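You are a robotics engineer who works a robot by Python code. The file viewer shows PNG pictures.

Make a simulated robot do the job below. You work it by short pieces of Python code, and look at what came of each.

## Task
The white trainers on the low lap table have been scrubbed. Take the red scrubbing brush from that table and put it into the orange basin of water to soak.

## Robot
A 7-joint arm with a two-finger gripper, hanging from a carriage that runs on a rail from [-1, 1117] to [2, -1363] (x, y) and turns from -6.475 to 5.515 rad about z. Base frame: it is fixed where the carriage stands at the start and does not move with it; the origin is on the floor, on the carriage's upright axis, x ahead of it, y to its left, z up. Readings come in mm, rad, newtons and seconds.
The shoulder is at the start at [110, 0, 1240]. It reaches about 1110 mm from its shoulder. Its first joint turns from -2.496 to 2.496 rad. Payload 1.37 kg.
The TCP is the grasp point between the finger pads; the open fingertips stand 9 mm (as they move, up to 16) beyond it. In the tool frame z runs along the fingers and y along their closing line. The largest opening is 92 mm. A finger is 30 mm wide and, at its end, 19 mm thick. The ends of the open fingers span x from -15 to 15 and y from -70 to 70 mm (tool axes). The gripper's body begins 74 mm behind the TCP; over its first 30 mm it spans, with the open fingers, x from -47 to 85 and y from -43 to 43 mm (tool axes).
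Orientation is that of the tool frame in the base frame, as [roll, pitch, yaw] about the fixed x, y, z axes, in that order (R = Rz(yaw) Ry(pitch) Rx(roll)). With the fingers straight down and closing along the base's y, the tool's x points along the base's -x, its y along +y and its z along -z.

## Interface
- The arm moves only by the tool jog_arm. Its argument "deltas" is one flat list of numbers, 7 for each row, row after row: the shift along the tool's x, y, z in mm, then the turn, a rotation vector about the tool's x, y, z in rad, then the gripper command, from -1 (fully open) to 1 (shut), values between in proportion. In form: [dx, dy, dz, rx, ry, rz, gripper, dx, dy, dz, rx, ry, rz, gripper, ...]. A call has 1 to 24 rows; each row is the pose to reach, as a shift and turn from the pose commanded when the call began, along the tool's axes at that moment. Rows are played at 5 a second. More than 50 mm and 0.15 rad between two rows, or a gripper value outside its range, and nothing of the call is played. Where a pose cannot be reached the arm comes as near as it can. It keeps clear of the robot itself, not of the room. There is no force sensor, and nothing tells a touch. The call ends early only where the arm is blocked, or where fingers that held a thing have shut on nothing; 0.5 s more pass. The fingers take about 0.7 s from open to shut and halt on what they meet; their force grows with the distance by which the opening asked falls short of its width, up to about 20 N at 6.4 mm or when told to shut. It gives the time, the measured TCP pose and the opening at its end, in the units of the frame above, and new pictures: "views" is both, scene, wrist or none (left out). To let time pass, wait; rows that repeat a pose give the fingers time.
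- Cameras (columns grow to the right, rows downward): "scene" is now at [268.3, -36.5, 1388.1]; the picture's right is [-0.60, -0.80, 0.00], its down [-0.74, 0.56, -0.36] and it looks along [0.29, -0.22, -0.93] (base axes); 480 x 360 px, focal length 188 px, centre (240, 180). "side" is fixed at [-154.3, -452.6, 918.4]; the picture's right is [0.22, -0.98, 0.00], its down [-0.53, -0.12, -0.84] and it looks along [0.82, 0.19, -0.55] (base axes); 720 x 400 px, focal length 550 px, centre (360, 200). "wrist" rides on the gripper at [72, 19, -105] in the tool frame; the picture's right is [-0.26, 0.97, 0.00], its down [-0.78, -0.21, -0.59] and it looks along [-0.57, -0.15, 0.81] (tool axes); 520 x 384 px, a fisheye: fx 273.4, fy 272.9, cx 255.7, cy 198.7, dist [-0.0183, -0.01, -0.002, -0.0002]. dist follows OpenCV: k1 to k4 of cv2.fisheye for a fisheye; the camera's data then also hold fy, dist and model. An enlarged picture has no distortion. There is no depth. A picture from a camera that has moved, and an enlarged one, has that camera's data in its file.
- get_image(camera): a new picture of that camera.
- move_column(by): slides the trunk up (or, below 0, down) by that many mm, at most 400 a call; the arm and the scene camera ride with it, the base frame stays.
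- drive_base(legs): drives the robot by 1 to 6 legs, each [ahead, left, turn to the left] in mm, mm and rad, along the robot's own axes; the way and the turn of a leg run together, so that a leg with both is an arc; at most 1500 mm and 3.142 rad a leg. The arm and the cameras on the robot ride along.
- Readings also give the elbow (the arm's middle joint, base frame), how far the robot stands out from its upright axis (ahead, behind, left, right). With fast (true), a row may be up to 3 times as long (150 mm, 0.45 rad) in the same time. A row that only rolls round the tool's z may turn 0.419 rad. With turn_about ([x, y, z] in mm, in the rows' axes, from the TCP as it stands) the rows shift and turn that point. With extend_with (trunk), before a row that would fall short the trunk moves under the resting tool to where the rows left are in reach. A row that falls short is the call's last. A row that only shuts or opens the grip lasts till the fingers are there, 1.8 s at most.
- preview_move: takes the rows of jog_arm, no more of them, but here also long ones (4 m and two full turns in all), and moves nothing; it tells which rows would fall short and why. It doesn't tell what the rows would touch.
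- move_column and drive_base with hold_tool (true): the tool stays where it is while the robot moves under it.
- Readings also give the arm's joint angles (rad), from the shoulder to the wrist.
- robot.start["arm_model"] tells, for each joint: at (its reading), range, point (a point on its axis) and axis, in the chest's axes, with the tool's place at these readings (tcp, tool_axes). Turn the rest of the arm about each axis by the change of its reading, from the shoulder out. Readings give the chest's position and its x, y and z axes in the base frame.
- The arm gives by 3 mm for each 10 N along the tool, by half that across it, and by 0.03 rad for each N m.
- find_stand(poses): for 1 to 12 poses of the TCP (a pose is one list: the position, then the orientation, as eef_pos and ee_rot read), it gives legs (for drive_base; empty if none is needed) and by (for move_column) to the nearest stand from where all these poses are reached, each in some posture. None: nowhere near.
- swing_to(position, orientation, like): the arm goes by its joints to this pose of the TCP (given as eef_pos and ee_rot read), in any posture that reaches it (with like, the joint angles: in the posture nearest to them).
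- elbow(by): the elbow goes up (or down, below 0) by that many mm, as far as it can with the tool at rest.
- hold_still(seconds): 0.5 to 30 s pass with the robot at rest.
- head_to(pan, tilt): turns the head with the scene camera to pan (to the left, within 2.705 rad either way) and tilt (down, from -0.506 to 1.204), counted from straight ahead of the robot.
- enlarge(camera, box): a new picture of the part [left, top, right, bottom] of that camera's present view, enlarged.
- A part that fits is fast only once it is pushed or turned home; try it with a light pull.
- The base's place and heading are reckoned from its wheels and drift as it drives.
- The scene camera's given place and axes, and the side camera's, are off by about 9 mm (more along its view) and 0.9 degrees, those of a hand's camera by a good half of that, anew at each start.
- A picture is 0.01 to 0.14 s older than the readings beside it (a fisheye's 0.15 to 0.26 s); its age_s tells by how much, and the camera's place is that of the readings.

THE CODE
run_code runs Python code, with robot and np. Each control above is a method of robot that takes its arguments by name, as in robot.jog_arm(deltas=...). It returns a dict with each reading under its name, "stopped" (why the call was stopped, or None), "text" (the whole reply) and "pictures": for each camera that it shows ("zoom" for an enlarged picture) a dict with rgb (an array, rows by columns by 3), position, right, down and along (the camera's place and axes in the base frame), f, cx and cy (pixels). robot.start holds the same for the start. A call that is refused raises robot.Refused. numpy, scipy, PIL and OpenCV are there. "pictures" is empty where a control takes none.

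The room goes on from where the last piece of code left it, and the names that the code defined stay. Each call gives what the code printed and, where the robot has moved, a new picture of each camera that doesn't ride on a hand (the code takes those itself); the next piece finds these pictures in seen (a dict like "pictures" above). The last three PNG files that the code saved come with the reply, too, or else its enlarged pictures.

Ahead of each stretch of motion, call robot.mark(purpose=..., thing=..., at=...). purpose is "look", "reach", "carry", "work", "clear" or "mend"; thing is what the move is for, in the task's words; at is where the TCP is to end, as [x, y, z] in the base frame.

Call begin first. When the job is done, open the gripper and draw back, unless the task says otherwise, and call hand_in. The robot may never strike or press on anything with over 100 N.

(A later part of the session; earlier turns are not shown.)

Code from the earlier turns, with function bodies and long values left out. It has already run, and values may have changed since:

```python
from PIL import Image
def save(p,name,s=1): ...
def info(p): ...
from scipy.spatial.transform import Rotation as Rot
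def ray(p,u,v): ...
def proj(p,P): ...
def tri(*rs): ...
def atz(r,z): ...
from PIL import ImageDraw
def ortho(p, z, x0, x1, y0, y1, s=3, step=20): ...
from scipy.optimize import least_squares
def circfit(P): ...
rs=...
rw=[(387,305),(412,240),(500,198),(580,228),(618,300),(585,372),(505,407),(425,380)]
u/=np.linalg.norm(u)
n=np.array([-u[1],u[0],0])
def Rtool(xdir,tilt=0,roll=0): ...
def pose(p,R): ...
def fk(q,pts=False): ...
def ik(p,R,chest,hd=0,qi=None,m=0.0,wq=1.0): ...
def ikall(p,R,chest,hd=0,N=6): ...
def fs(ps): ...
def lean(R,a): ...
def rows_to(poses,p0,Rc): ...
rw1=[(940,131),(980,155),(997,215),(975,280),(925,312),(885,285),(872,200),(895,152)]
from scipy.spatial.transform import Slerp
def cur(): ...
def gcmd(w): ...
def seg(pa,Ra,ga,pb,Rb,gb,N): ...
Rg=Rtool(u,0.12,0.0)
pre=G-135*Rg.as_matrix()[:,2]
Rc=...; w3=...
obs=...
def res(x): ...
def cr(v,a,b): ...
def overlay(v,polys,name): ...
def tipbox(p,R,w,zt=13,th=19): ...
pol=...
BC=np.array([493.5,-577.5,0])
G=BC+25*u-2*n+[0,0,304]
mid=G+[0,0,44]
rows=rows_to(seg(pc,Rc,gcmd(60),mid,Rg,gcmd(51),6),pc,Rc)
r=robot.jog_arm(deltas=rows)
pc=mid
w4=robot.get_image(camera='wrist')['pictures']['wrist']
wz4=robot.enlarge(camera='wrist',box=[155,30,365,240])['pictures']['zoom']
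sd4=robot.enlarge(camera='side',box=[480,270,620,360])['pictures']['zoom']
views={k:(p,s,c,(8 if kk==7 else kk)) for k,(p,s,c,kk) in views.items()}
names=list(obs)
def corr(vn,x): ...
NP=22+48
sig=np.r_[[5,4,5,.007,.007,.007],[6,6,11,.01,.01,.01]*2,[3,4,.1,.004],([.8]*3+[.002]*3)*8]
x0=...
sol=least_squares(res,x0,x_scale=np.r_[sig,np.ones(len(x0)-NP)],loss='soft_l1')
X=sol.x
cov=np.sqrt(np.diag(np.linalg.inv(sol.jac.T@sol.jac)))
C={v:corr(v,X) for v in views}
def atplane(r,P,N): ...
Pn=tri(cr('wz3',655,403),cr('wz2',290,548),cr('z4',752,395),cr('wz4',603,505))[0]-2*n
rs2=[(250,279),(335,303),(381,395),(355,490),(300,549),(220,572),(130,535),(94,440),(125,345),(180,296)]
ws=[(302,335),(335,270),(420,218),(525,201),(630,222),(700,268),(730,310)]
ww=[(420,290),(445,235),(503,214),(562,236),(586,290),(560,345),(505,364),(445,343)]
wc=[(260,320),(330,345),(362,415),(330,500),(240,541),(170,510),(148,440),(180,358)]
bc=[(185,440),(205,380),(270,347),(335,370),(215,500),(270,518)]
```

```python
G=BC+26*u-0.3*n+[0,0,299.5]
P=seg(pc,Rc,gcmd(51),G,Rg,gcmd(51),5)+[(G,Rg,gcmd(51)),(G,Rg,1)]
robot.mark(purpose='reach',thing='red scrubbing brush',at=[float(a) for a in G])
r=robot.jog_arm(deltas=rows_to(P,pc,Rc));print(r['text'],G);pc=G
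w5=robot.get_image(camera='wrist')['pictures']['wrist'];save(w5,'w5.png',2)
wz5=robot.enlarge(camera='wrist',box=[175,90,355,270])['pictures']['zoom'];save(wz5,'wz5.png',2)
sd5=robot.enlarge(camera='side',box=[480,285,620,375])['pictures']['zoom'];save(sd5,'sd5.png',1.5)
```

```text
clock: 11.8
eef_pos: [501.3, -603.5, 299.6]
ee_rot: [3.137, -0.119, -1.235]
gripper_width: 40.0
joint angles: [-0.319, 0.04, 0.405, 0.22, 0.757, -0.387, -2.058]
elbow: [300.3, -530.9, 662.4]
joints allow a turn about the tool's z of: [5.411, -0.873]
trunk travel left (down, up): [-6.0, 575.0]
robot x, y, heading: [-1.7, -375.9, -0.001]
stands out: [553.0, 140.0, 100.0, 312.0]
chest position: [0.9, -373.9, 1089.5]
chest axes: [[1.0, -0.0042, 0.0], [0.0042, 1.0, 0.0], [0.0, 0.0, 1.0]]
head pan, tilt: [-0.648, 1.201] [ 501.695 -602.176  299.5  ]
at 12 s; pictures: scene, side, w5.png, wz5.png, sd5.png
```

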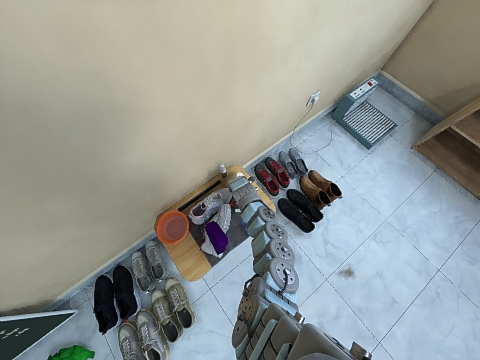

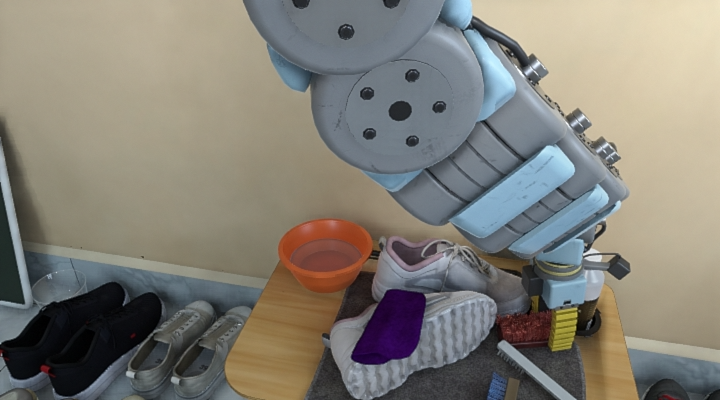

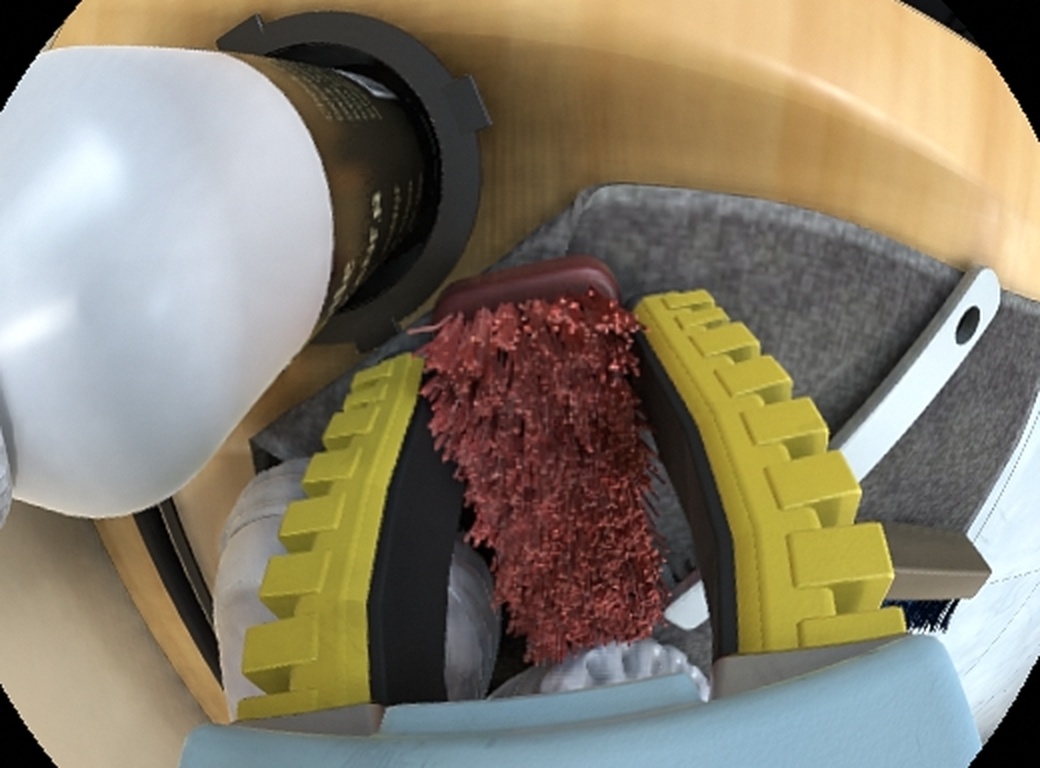

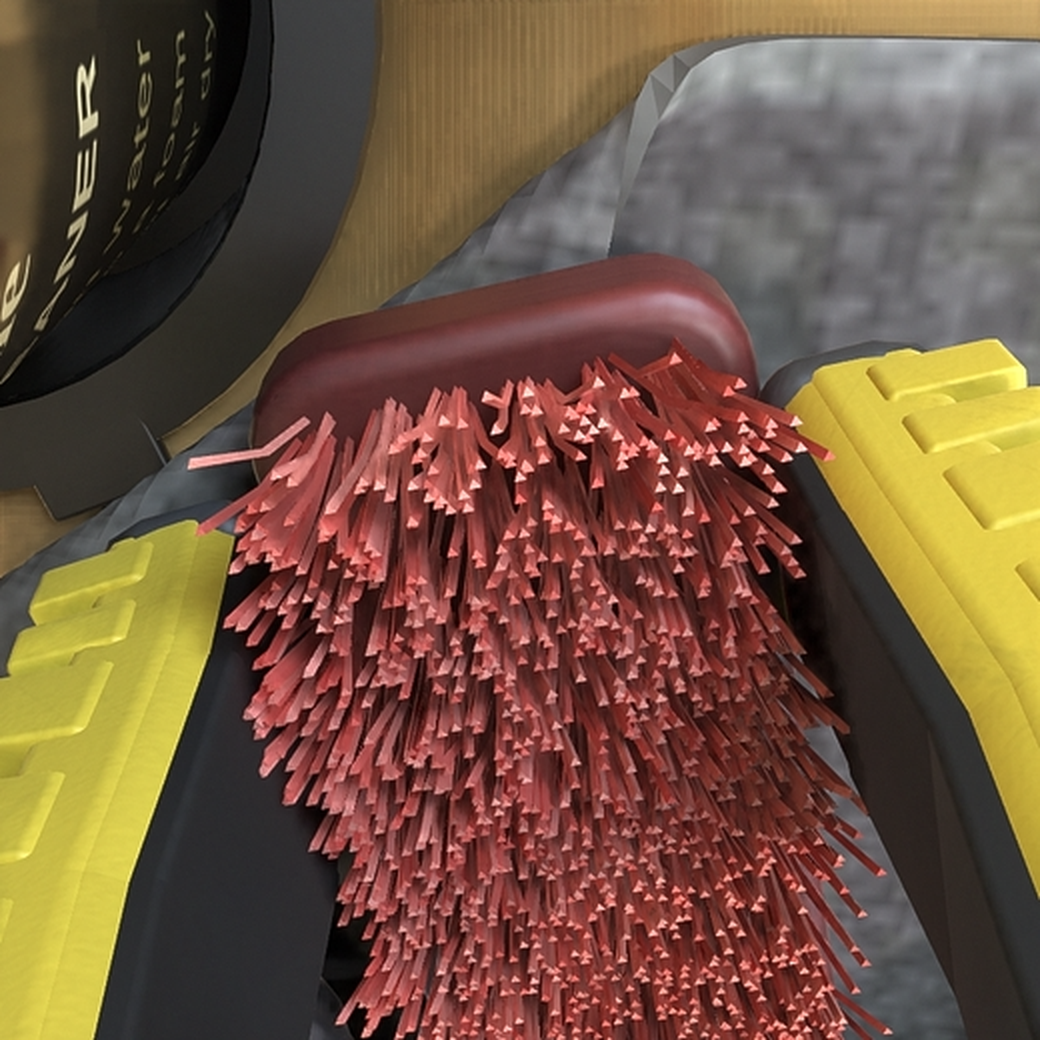

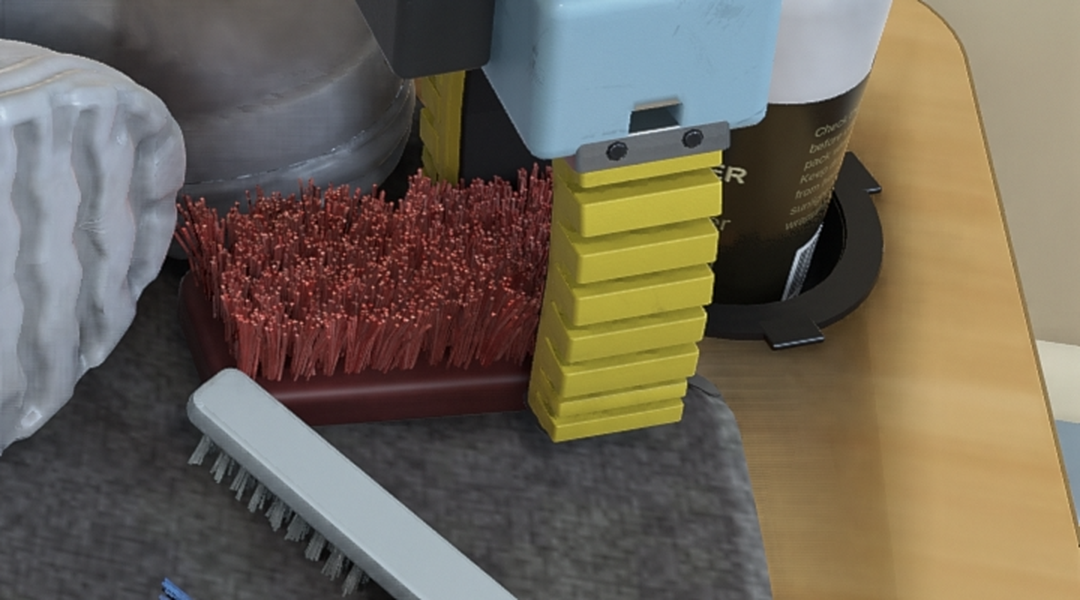

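```python
BA=np.array([571,-220,0.]);ub=np.array([np.cos(-0.9),np.sin(-0.9),0]);Rb=Rtool(ub,0.06)
B=BA+24*ub+[0,0,309]
P=[(G+a*u+[0,0,h],Rg,1) for a,h in ((1.5,4),(5,14),(7,32),(7,58),(6,88),(3,116),(-2,136),(-6,145))]
top=P[-1][0]
print(robot.preview_move(deltas=rows_to(P+[(B+[0,-20,140],Rb,1),(B,Rb,1),(B-[0,0,10],Rb,1)],pc,Rc))['text'])
robot.mark(purpose='carry',thing='red scrubbing brush',at=[float(a) for a in B])
r=robot.jog_arm(deltas=rows_to(P,pc,Rc));print(r['text'],top);pc=top
w6=robot.get_image(camera='wrist')['pictures']['wrist'];save(w6,'w6.png',2)
print('knot',tri(cr('sz2',566,188),cr('z7',472,165),cr('w1',722,268)))
print('loop',tri(cr('sz2',488,228),cr('z7',405,148)))
print('cloth',tri(cr('sz2',600,370),cr('z7',378,296)))
```

```text
every row is in reach
clock: 13.9
eef_pos: [499.3, -596.7, 443.0]
ee_rot: [3.139, -0.12, -1.235]
gripper_width: 40.0
joint angles: [0.017, 0.017, 0.499, 0.419, 0.888, -0.55, -1.848]
elbow: [267.1, -573.9, 722.5]
joints allow a turn about the tool's z of: [5.934, -1.222]
trunk travel left (down, up): [-6.0, 575.0]
robot x, y, heading: [-1.7, -375.9, -0.001]
stands out: [549.0, 140.0, 100.0, 305.0]
chest position: [1.0, -373.9, 1089.3]
chest axes: [[1.0, -0.0041, 0.0001], [0.0041, 1.0, 0.0], [-0.0001, 0.0, 1.0]]
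head pan, tilt: [-0.648, 1.201] [ 499.739 -596.504  444.5  ]
knot (array([ 554.37 , -445.722,  389.065]), [0.5, 1.8, 1.7])
loop (array([ 562.898, -401.407,  388.692]), [4.2, 4.2])
cloth (array([ 461.892, -403.475,  365.539]), [1.7, 1.7])
at 14 s; pictures: scene, side, w6.png
```

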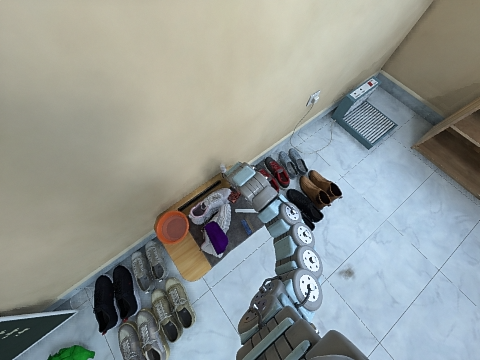

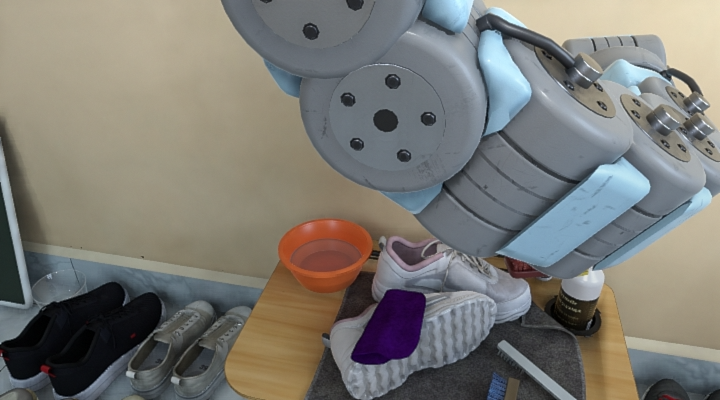

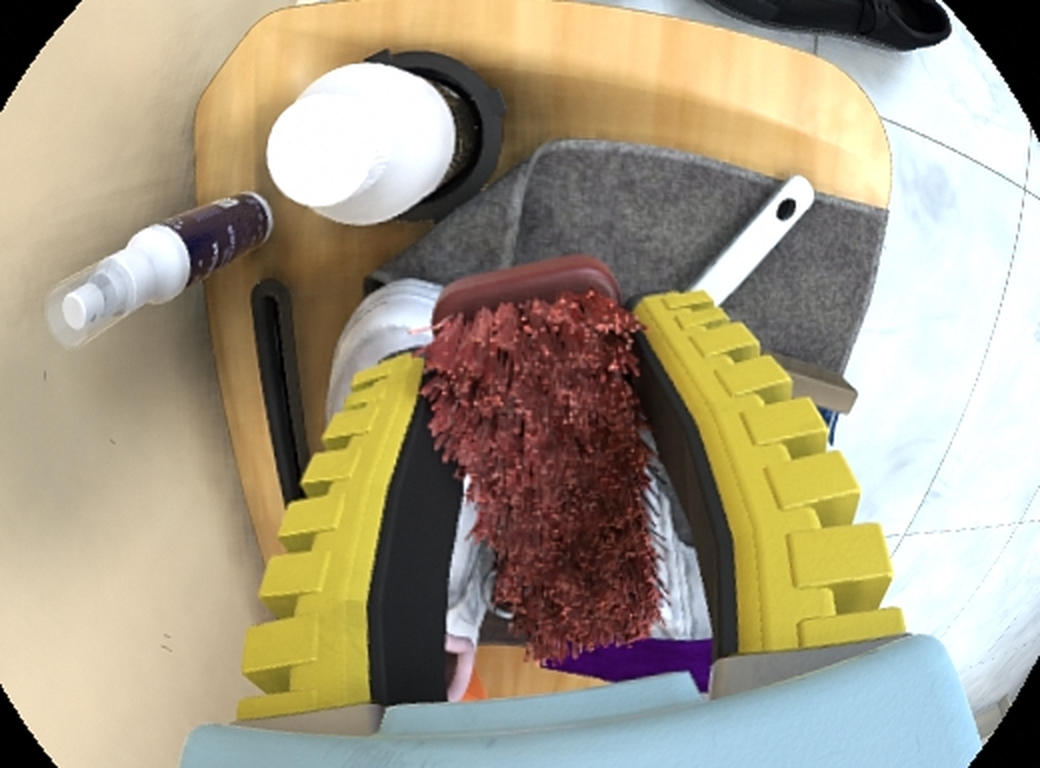

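```python
from scipy.interpolate import BSpline
ab=B+[0,0,62]
cp=np.array([pc,[510,-520,452],[540,-370,452],[B[0]-4,B[1]-12,448],[B[0],B[1],420],ab])
sp=BSpline(np.r_[[0]*3,np.linspace(0,1,4),[1]*3],cp,3);Q=sp(np.linspace(0,1,400));L=np.r_[0,np.cumsum(np.linalg.norm(np.diff(Q,axis=0),axis=1))]
N=16;v=np.minimum(np.minimum(np.arange(1,N+1)/3,np.arange(N,0,-1)/5),1);s=np.cumsum(v)/v.sum()
sl=Slerp([0,1],Rot.concatenate([Rg,Rb]))
P=[(np.array([np.interp(t*L[-1],L,Q[:,i]) for i in range(3)]),sl(min(1,t/0.9)),1) for t in s]
print(np.array([p[0] for p in P]).round())
rows=rows_to(P,pc,Rc);pv=robot.preview_move(deltas=rows)['text'];print(pv)
if pv.startswith('every'):
    robot.mark(purpose='carry',thing='red scrubbing brush',at=[float(a) for a in B])
    r=robot.jog_arm(deltas=rows);print(r['text'],ab);pc,Rc=ab,Rb
    w7=robot.get_image(camera='wrist')['pictures']['wrist'];save(w7,'w7.png',2)
    sd7=robot.enlarge(camera='side',box=[250,170,420,305])['pictures']['zoom'];save(sd7,'sd7.png',1.5)
```

```text
[[ 501. -586.  446.]
 [ 504. -564.  447.]
 [ 509. -532.  449.]
 [ 515. -500.  451.]
 [ 521. -468.  451.]
 [ 528. -436.  452.]
 [ 535. -405.  452.]
 [ 543. -373.  451.]
 [ 552. -342.  450.]
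 [ 561. -311.  449.]
 [ 572. -280.  445.]
 [ 581. -252.  433.]
 [ 585. -241.  410.]
 [ 586. -239.  391.]
 [ 586. -239.  378.]
 [ 586. -239.  371.]]
every row is in reach
clock: 17.6
eef_pos: [584.0, -239.9, 371.7]
ee_rot: [-3.141, -0.06, -0.897]
gripper_width: 40.0
joint angles: [-0.768, 0.101, 0.319, 0.293, 0.548, -0.513, -1.714]
elbow: [379.2, -334.3, 680.3]
joints allow a turn about the tool's z of: [5.061, -1.222]
trunk travel left (down, up): [-6.0, 575.0]
robot x, y, heading: [-1.7, -375.9, -0.001]
stands out: [643.0, 140.0, 210.0, 121.0]
chest position: [-0.1, -373.1, 1088.3]
chest axes: [[1.0, -0.0042, 0.0], [0.0042, 1.0, 0.0], [0.0, 0.0, 1.0]]
head pan, tilt: [-0.648, 1.201] [ 585.919 -238.8    371.   ]
at 18 s; pictures: scene, side, w7.png, sd7.png
```

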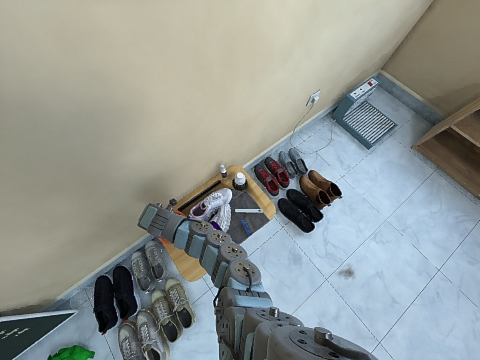

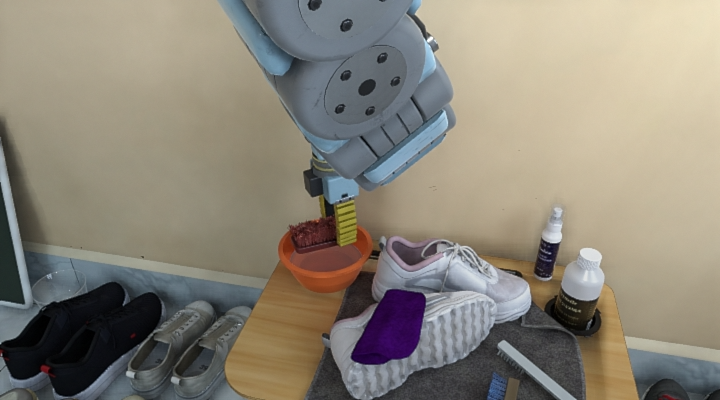

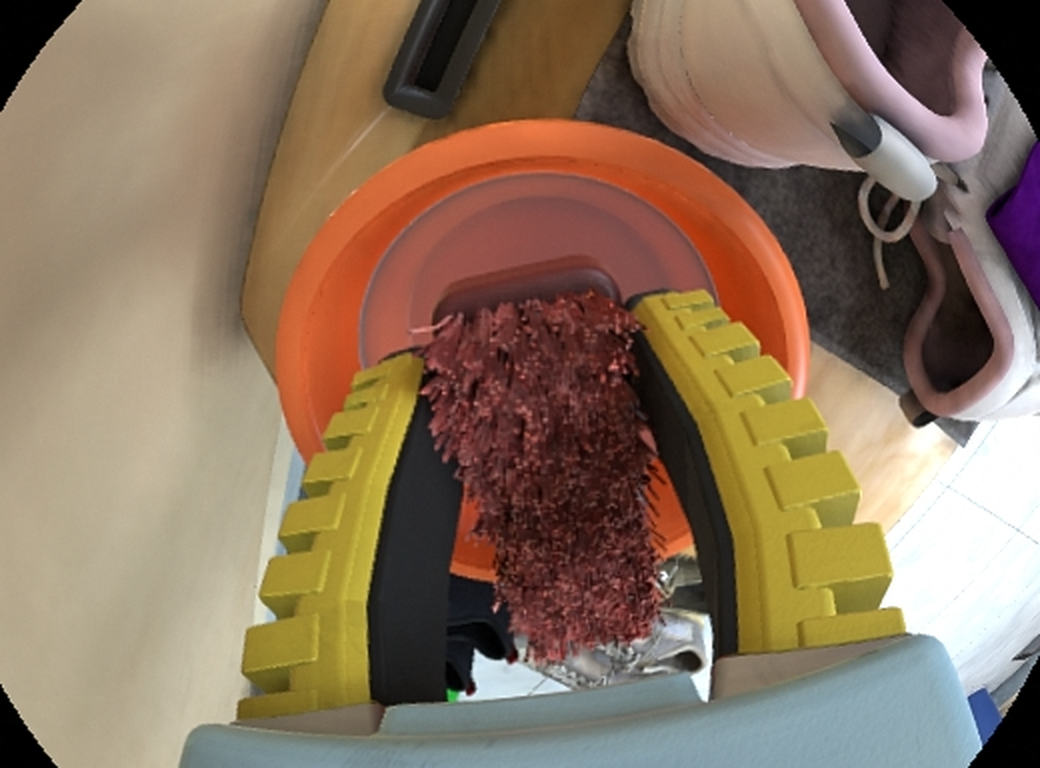

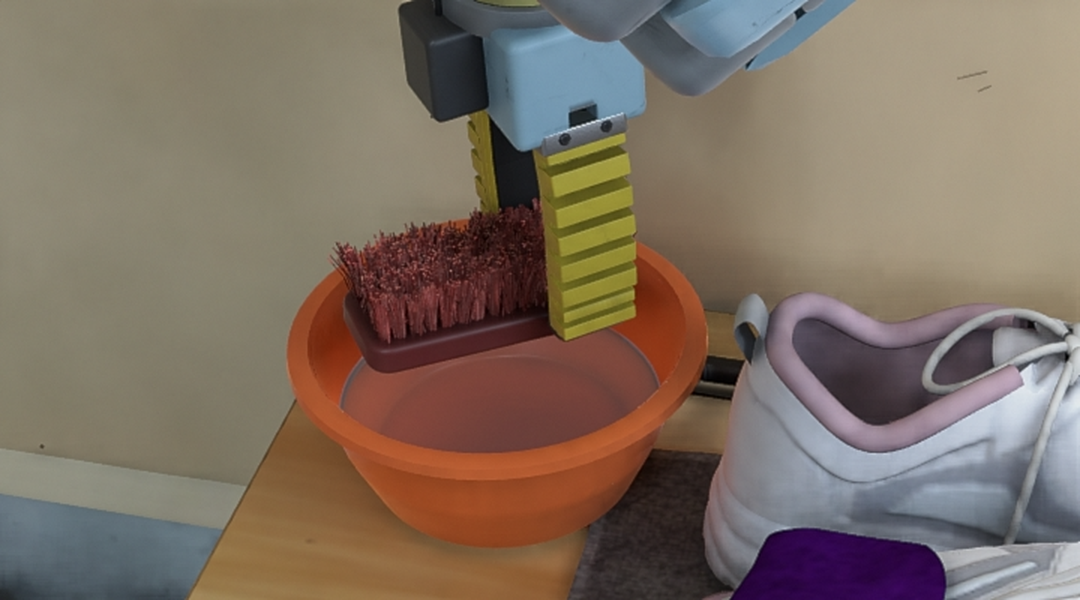

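```python
views.update(w7=(w7,2,'w',9),sd7=(sd7,1.5,'s',8));C={v:corr(v,X) for v in views}
r7=[(277,370),(290,285),(335,212),(420,146),(540,119),(660,142),(760,215),(803,300),(808,370),(295,445),(470,577)]
w7w=[(359,340),(375,270),(430,210),(540,172),(630,191),(690,240),(715,290)]
for z in (338,343,348): print(z,circfit(np.array([atz(cr('w7',a,b),z) for a,b in r7])))
for z in (303,308,313): print(z,circfit(np.array([atz(cr('w7',a,b),z) for a,b in w7w])))
nb=np.array([-ub[1],ub[0],0])
for a,b in ((372,352),(380,373),(548,333)): print(Rb.inv().apply(atplane(cr('sd7',a,b),ab-19*nb,nb)-ab),atplane(cr('sd7',a,b),ab-19*nb,nb))
print(w7['position'],ab+Rb.apply([72,19,-105]))
```

```text
338 (array([ 569.934, -214.533]), np.float64(88.21059363819538), np.float64(0.2930281882782787))
343 (array([ 571.586, -217.458]), np.float64(85.11998653879391), np.float64(0.28276145089826965))
348 (array([ 573.238, -220.383]), np.float64(82.02937943939415), np.float64(0.27249471351825827))
303 (array([ 569.942, -214.065]), np.float64(68.87225168357627), np.float64(0.3103223802018547))
308 (array([ 571.268, -216.427]), np.float64(66.93445411799065), np.float64(0.3015911141519941))
313 (array([ 572.595, -218.789]), np.float64(64.99665655239414), np.float64(0.29285984810214494))
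[-81.757  19.      0.856] [ 520.338 -186.724  365.243]
[-79.813  19.     11.812] [ 521.952 -188.758  354.423]
[-11.25   19.     18.923] [ 564.76  -242.702  351.436]
[ 610.7 -302.8  481.8] [ 611.797 -301.976  480.128]
at 18 s; pictures: none, as the robot has not moved
```

```python
B=np.array([588,-239.5,312.])
P=[(pc+(B-pc)*t,Rb,1) for t in (0.1,0.3,0.52,0.72,0.86,0.95,1)]
robot.mark(purpose='carry',thing='red scrubbing brush',at=[float(a) for a in B])
r=robot.jog_arm(deltas=rows_to(P,pc,Rc));print(r['text'],B);pc=B
w8=robot.get_image(camera='wrist')['pictures']['wrist'];save(w8,'w8.png',2)
if r['stopped'] is None and abs(r['eef_pos'][2]-B[2])<5:
    robot.mark(purpose='clear',thing='red scrubbing brush',at=[570,-240,470])
    r=robot.jog_arm(deltas=rows_to([(B,Rb,gcmd(49))]*2,pc,Rc));print(r['text'])
w9=robot.get_image(camera='wrist')['pictures']['wrist'];save(w9,'w9.png',2)
sd8=robot.enlarge(camera='side',box=[250,170,420,305])['pictures']['zoom'];save(sd8,'sd8.png',1.5)
```

```text
clock: 19.4
eef_pos: [587.7, -241.4, 312.0]
ee_rot: [-3.138, -0.06, -0.897]
gripper_width: 40.0
joint angles: [-0.826, 0.141, 0.284, 0.187, 0.478, -0.422, -1.831]
elbow: [390.9, -304.0, 666.9]
joints allow a turn about the tool's z of: [5.236, -1.047]
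trunk travel left (down, up): [-6.0, 575.0]
robot x, y, heading: [-1.7, -375.9, -0.001]
stands out: [645.0, 140.0, 206.0, 122.0]
chest position: [0.3, -373.3, 1088.4]
chest axes: [[1.0, -0.0042, 0.0003], [0.0042, 1.0, -0.0002], [-0.0003, 0.0002, 1.0]]
head pan, tilt: [-0.648, 1.201] [ 588.  -239.5  312. ]
clock: 20.1
eef_pos: [586.4, -239.1, 311.4]
ee_rot: [-3.14, -0.06, -0.897]
gripper_width: 50.0
joint angles: [-0.827, 0.143, 0.284, 0.185, 0.478, -0.422, -1.831]
elbow: [390.9, -304.0, 666.9]
joints allow a turn about the tool's z of: [5.236, -1.047]
trunk travel left (down, up): [-6.0, 575.0]
robot x, y, heading: [-1.7, -375.9, -0.001]
stands out: [644.0, 140.0, 207.0, 121.0]
chest position: [0.0, -373.0, 1088.3]
chest axes: [[1.0, -0.0041, 0.0], [0.0041, 1.0, 0.0], [0.0, 0.0, 1.0]]
head pan, tilt: [-0.648, 1.201]
at 20 s; pictures: scene, side, w8.png, w9.png, sd8.png
```

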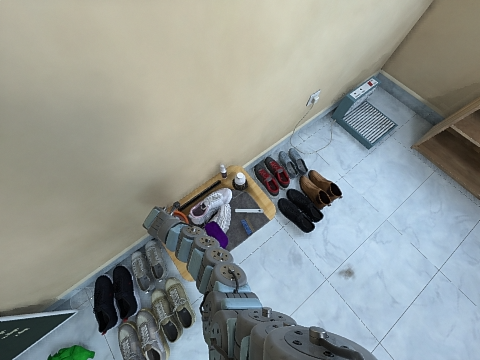

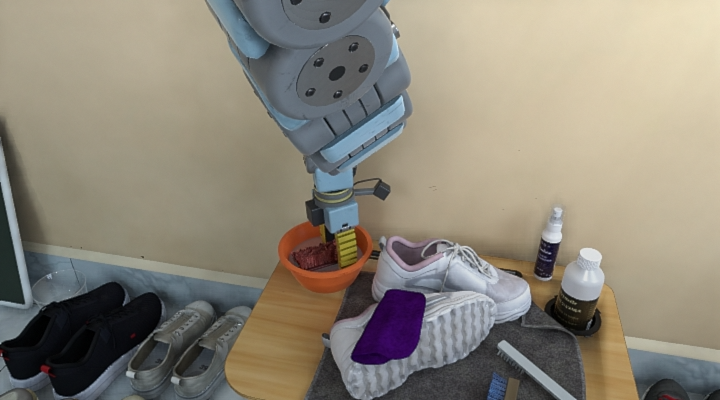

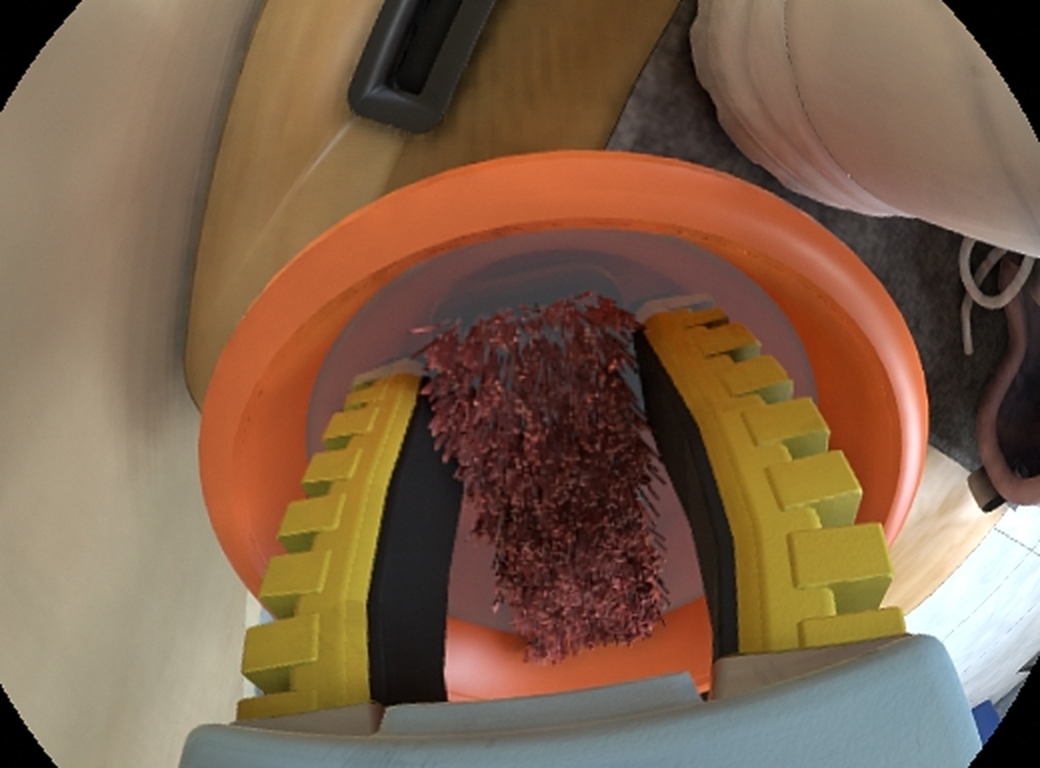

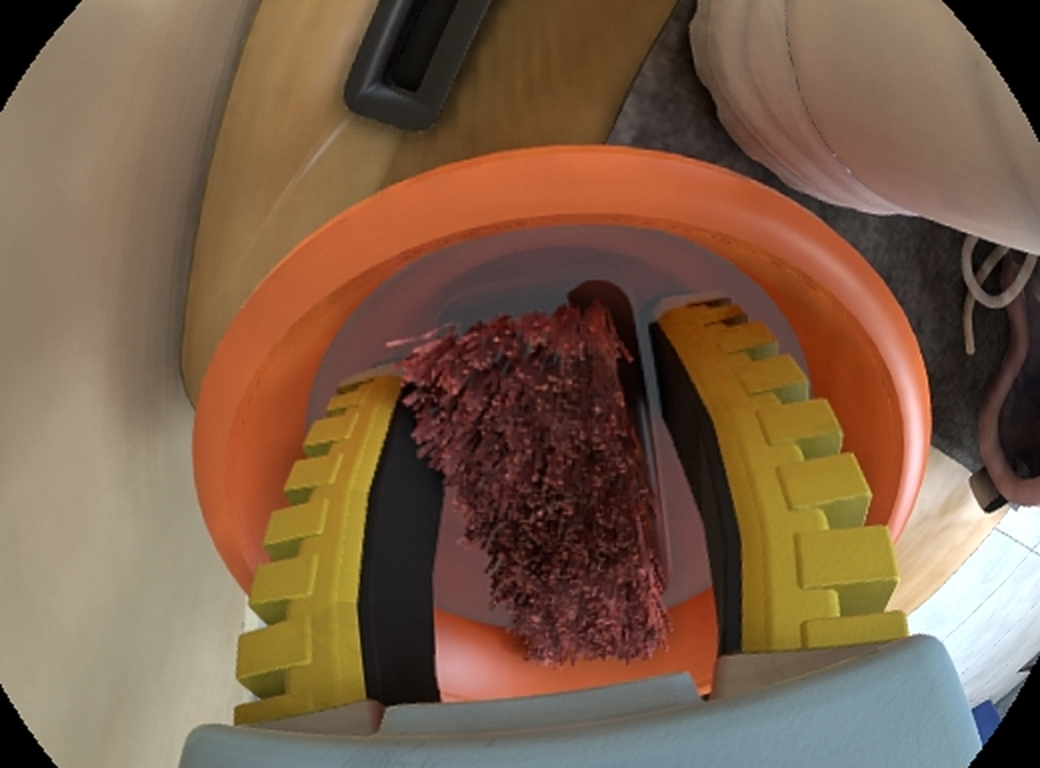

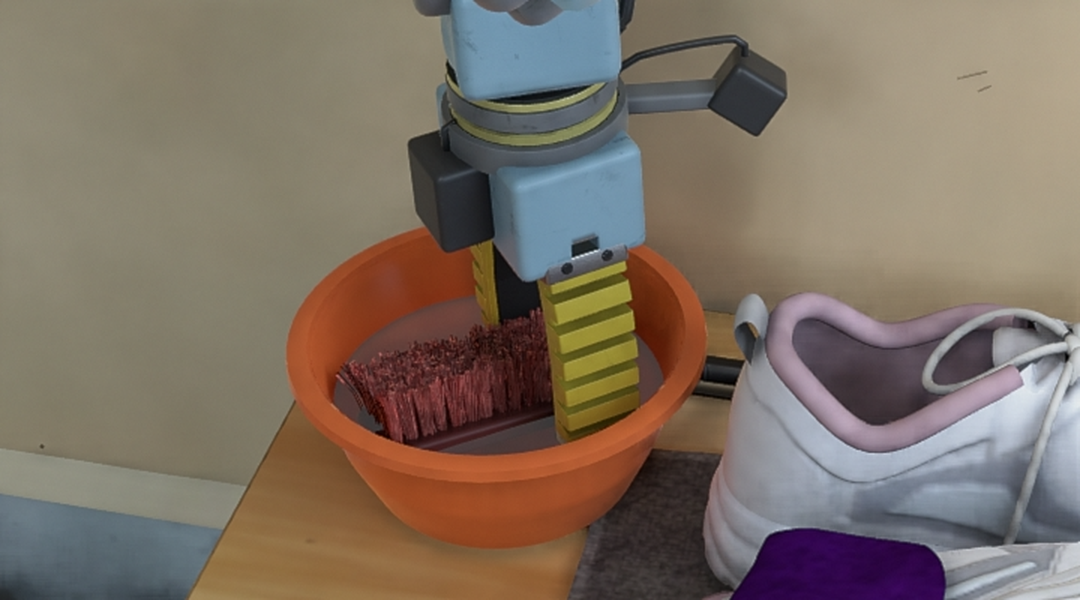

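```python
P=[(B+[dx,0,h],Rb,gcmd(w)) for dx,h,w in ((0,5,49),(0,15,49),(0,28,55),(0,45,55),(0,68,66),(-4,98,92),(-12,130,92),(-24,158,92),(-34,175,92),(-38,181,92))]
robot.mark(purpose='clear',thing='red scrubbing brush',at=[float(a) for a in P[-1][0]])
r=robot.jog_arm(deltas=rows_to(P,pc,Rc));print(r['text']);pc=P[-1][0]
w10=robot.get_image(camera='wrist')['pictures']['wrist'];save(w10,'w10.png',2)
sd9=robot.enlarge(camera='side',box=[260,205,400,305])['pictures']['zoom'];save(sd9,'sd9.png',1.5)
sd10=robot.enlarge(camera='side',box=[300,190,660,400])['pictures']['zoom'];save(sd10,'sd10.png',1.5)
```

```text
clock: 22.6
eef_pos: [548.5, -242.1, 493.7]
ee_rot: [-3.136, -0.064, -0.897]
gripper_width: 91.8
joint angles: [-0.637, 0.063, 0.45, 0.452, 0.881, -0.635, -1.438]
elbow: [380.7, -390.8, 740.0]
joints allow a turn about the tool's z of: [4.538, -1.571]
trunk travel left (down, up): [-6.0, 575.0]
robot x, y, heading: [-1.7, -375.9, -0.001]
stands out: [611.0, 140.0, 213.0, 138.0]
chest position: [0.0, -372.9, 1088.3]
chest axes: [[1.0, -0.0042, 0.0], [0.0042, 1.0, 0.0001], [0.0, -0.0001, 1.0]]
head pan, tilt: [-0.648, 1.201]
at 23 s; pictures: scene, side, w10.png, sd9.png, sd10.png
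```

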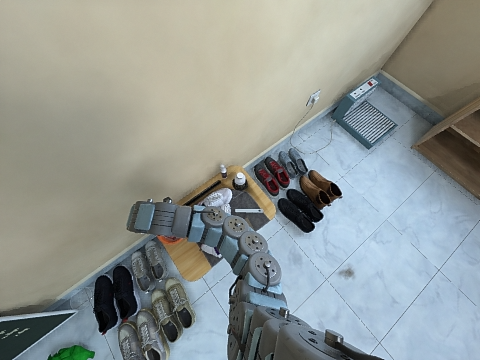

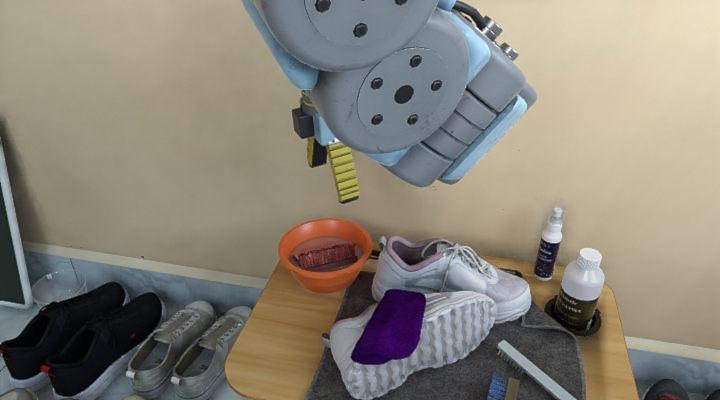

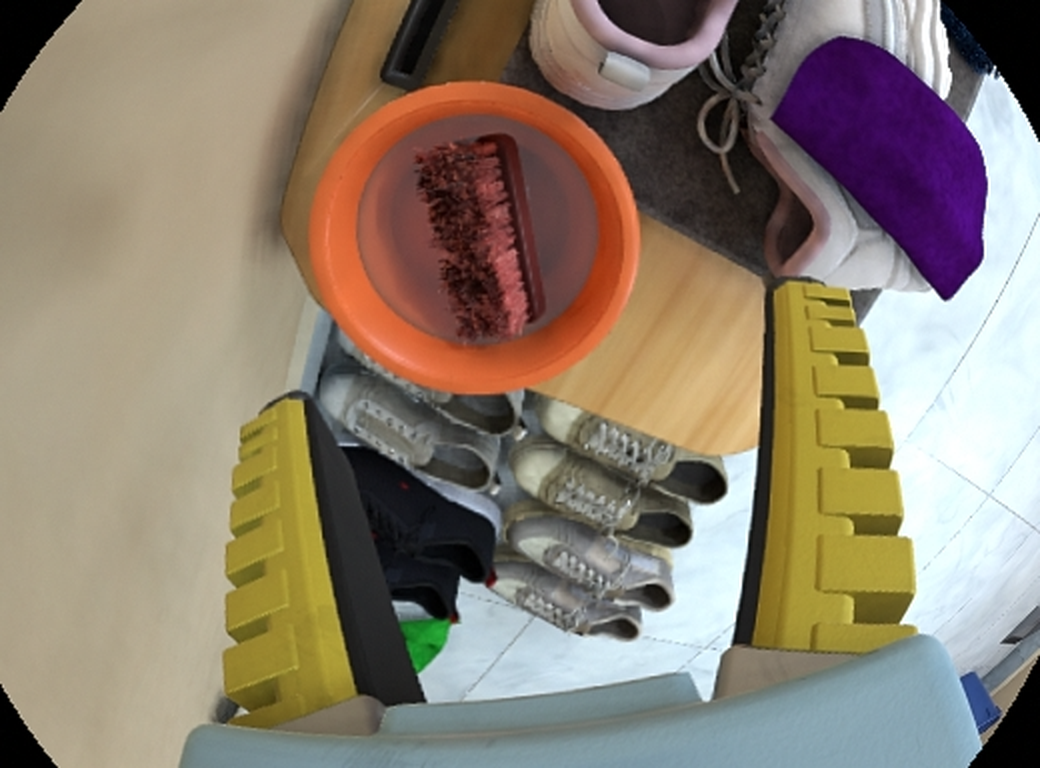

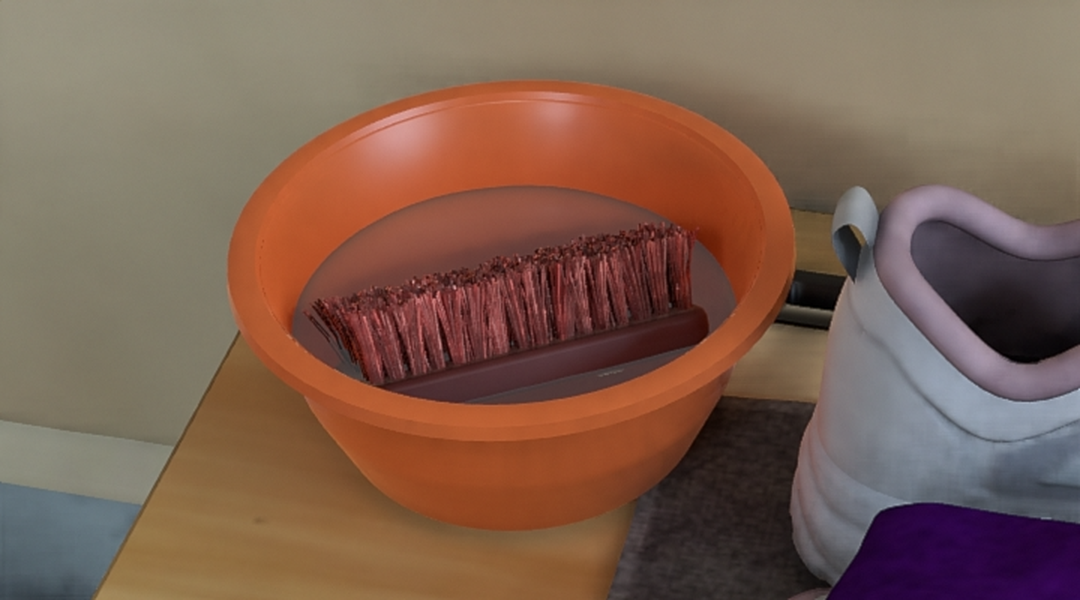

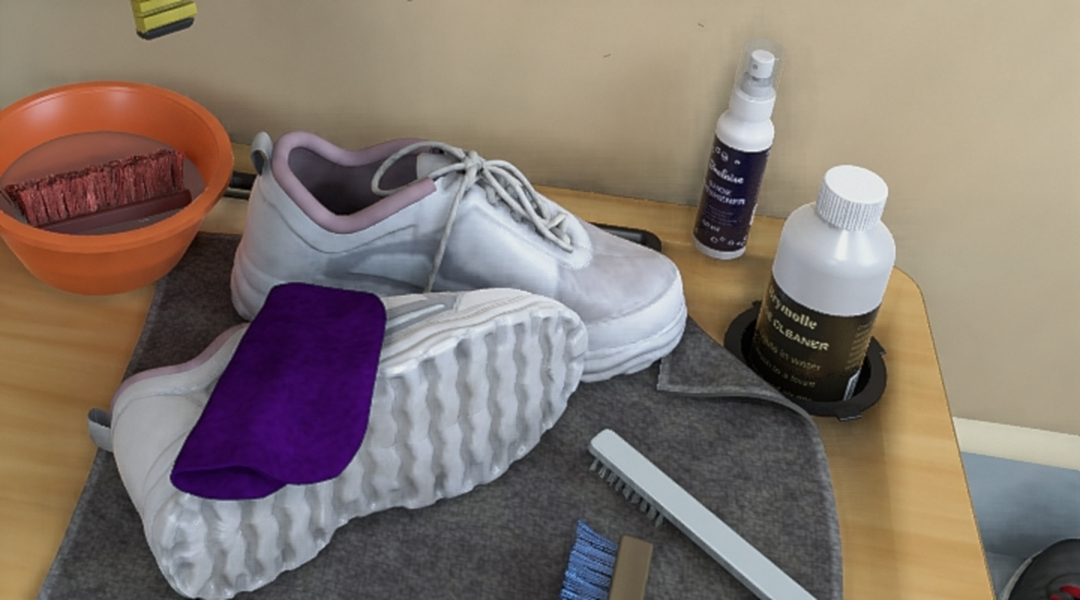

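```python
r=robot.hold_still(seconds=1.5)
sd11=robot.enlarge(camera='side',box=[260,205,400,305])['pictures']['zoom'];save(sd11,'sd11.png',1.5)
```

```text
at 25 s; pictures: scene, side, sd11.png
```

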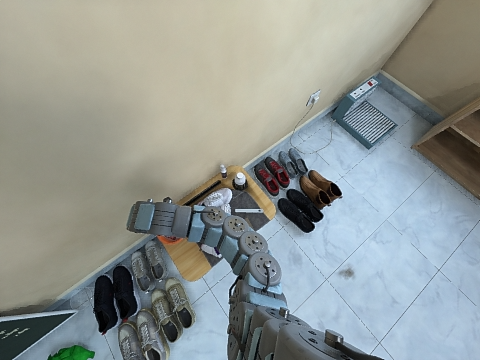

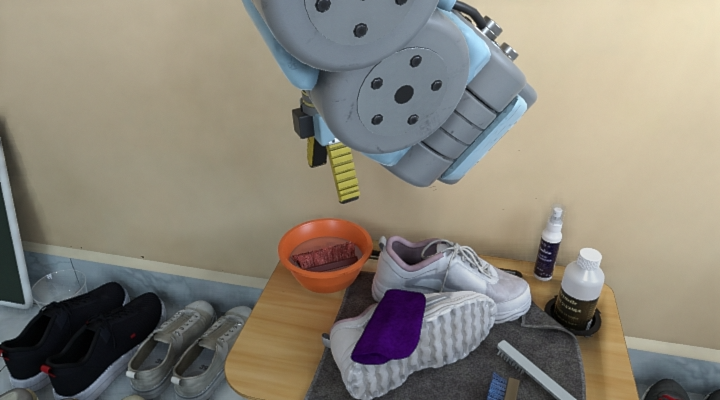

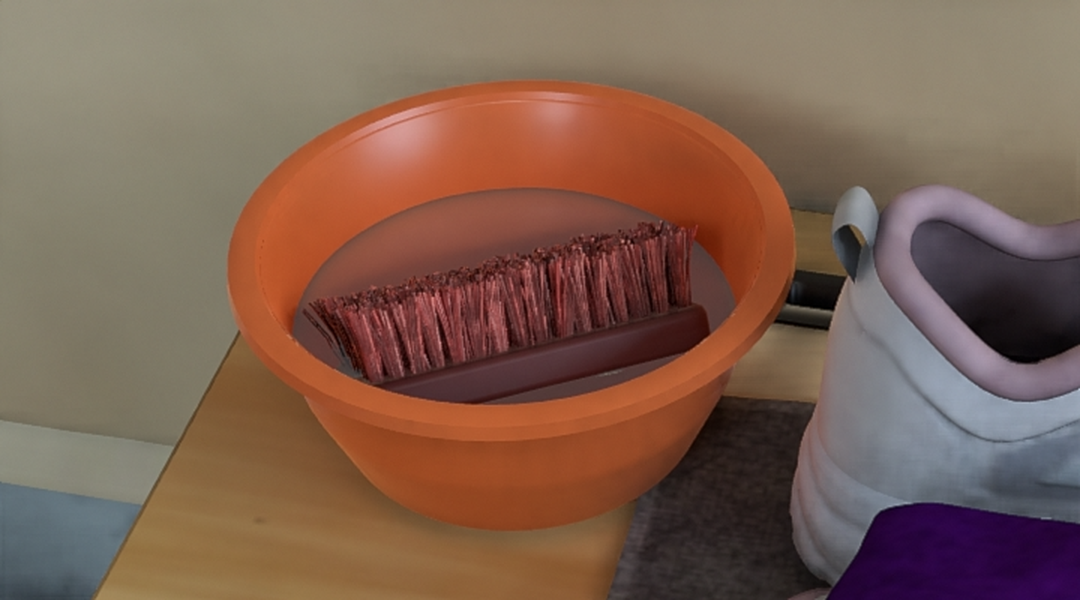

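Request:
hand_in()

```text
Handed in.
```

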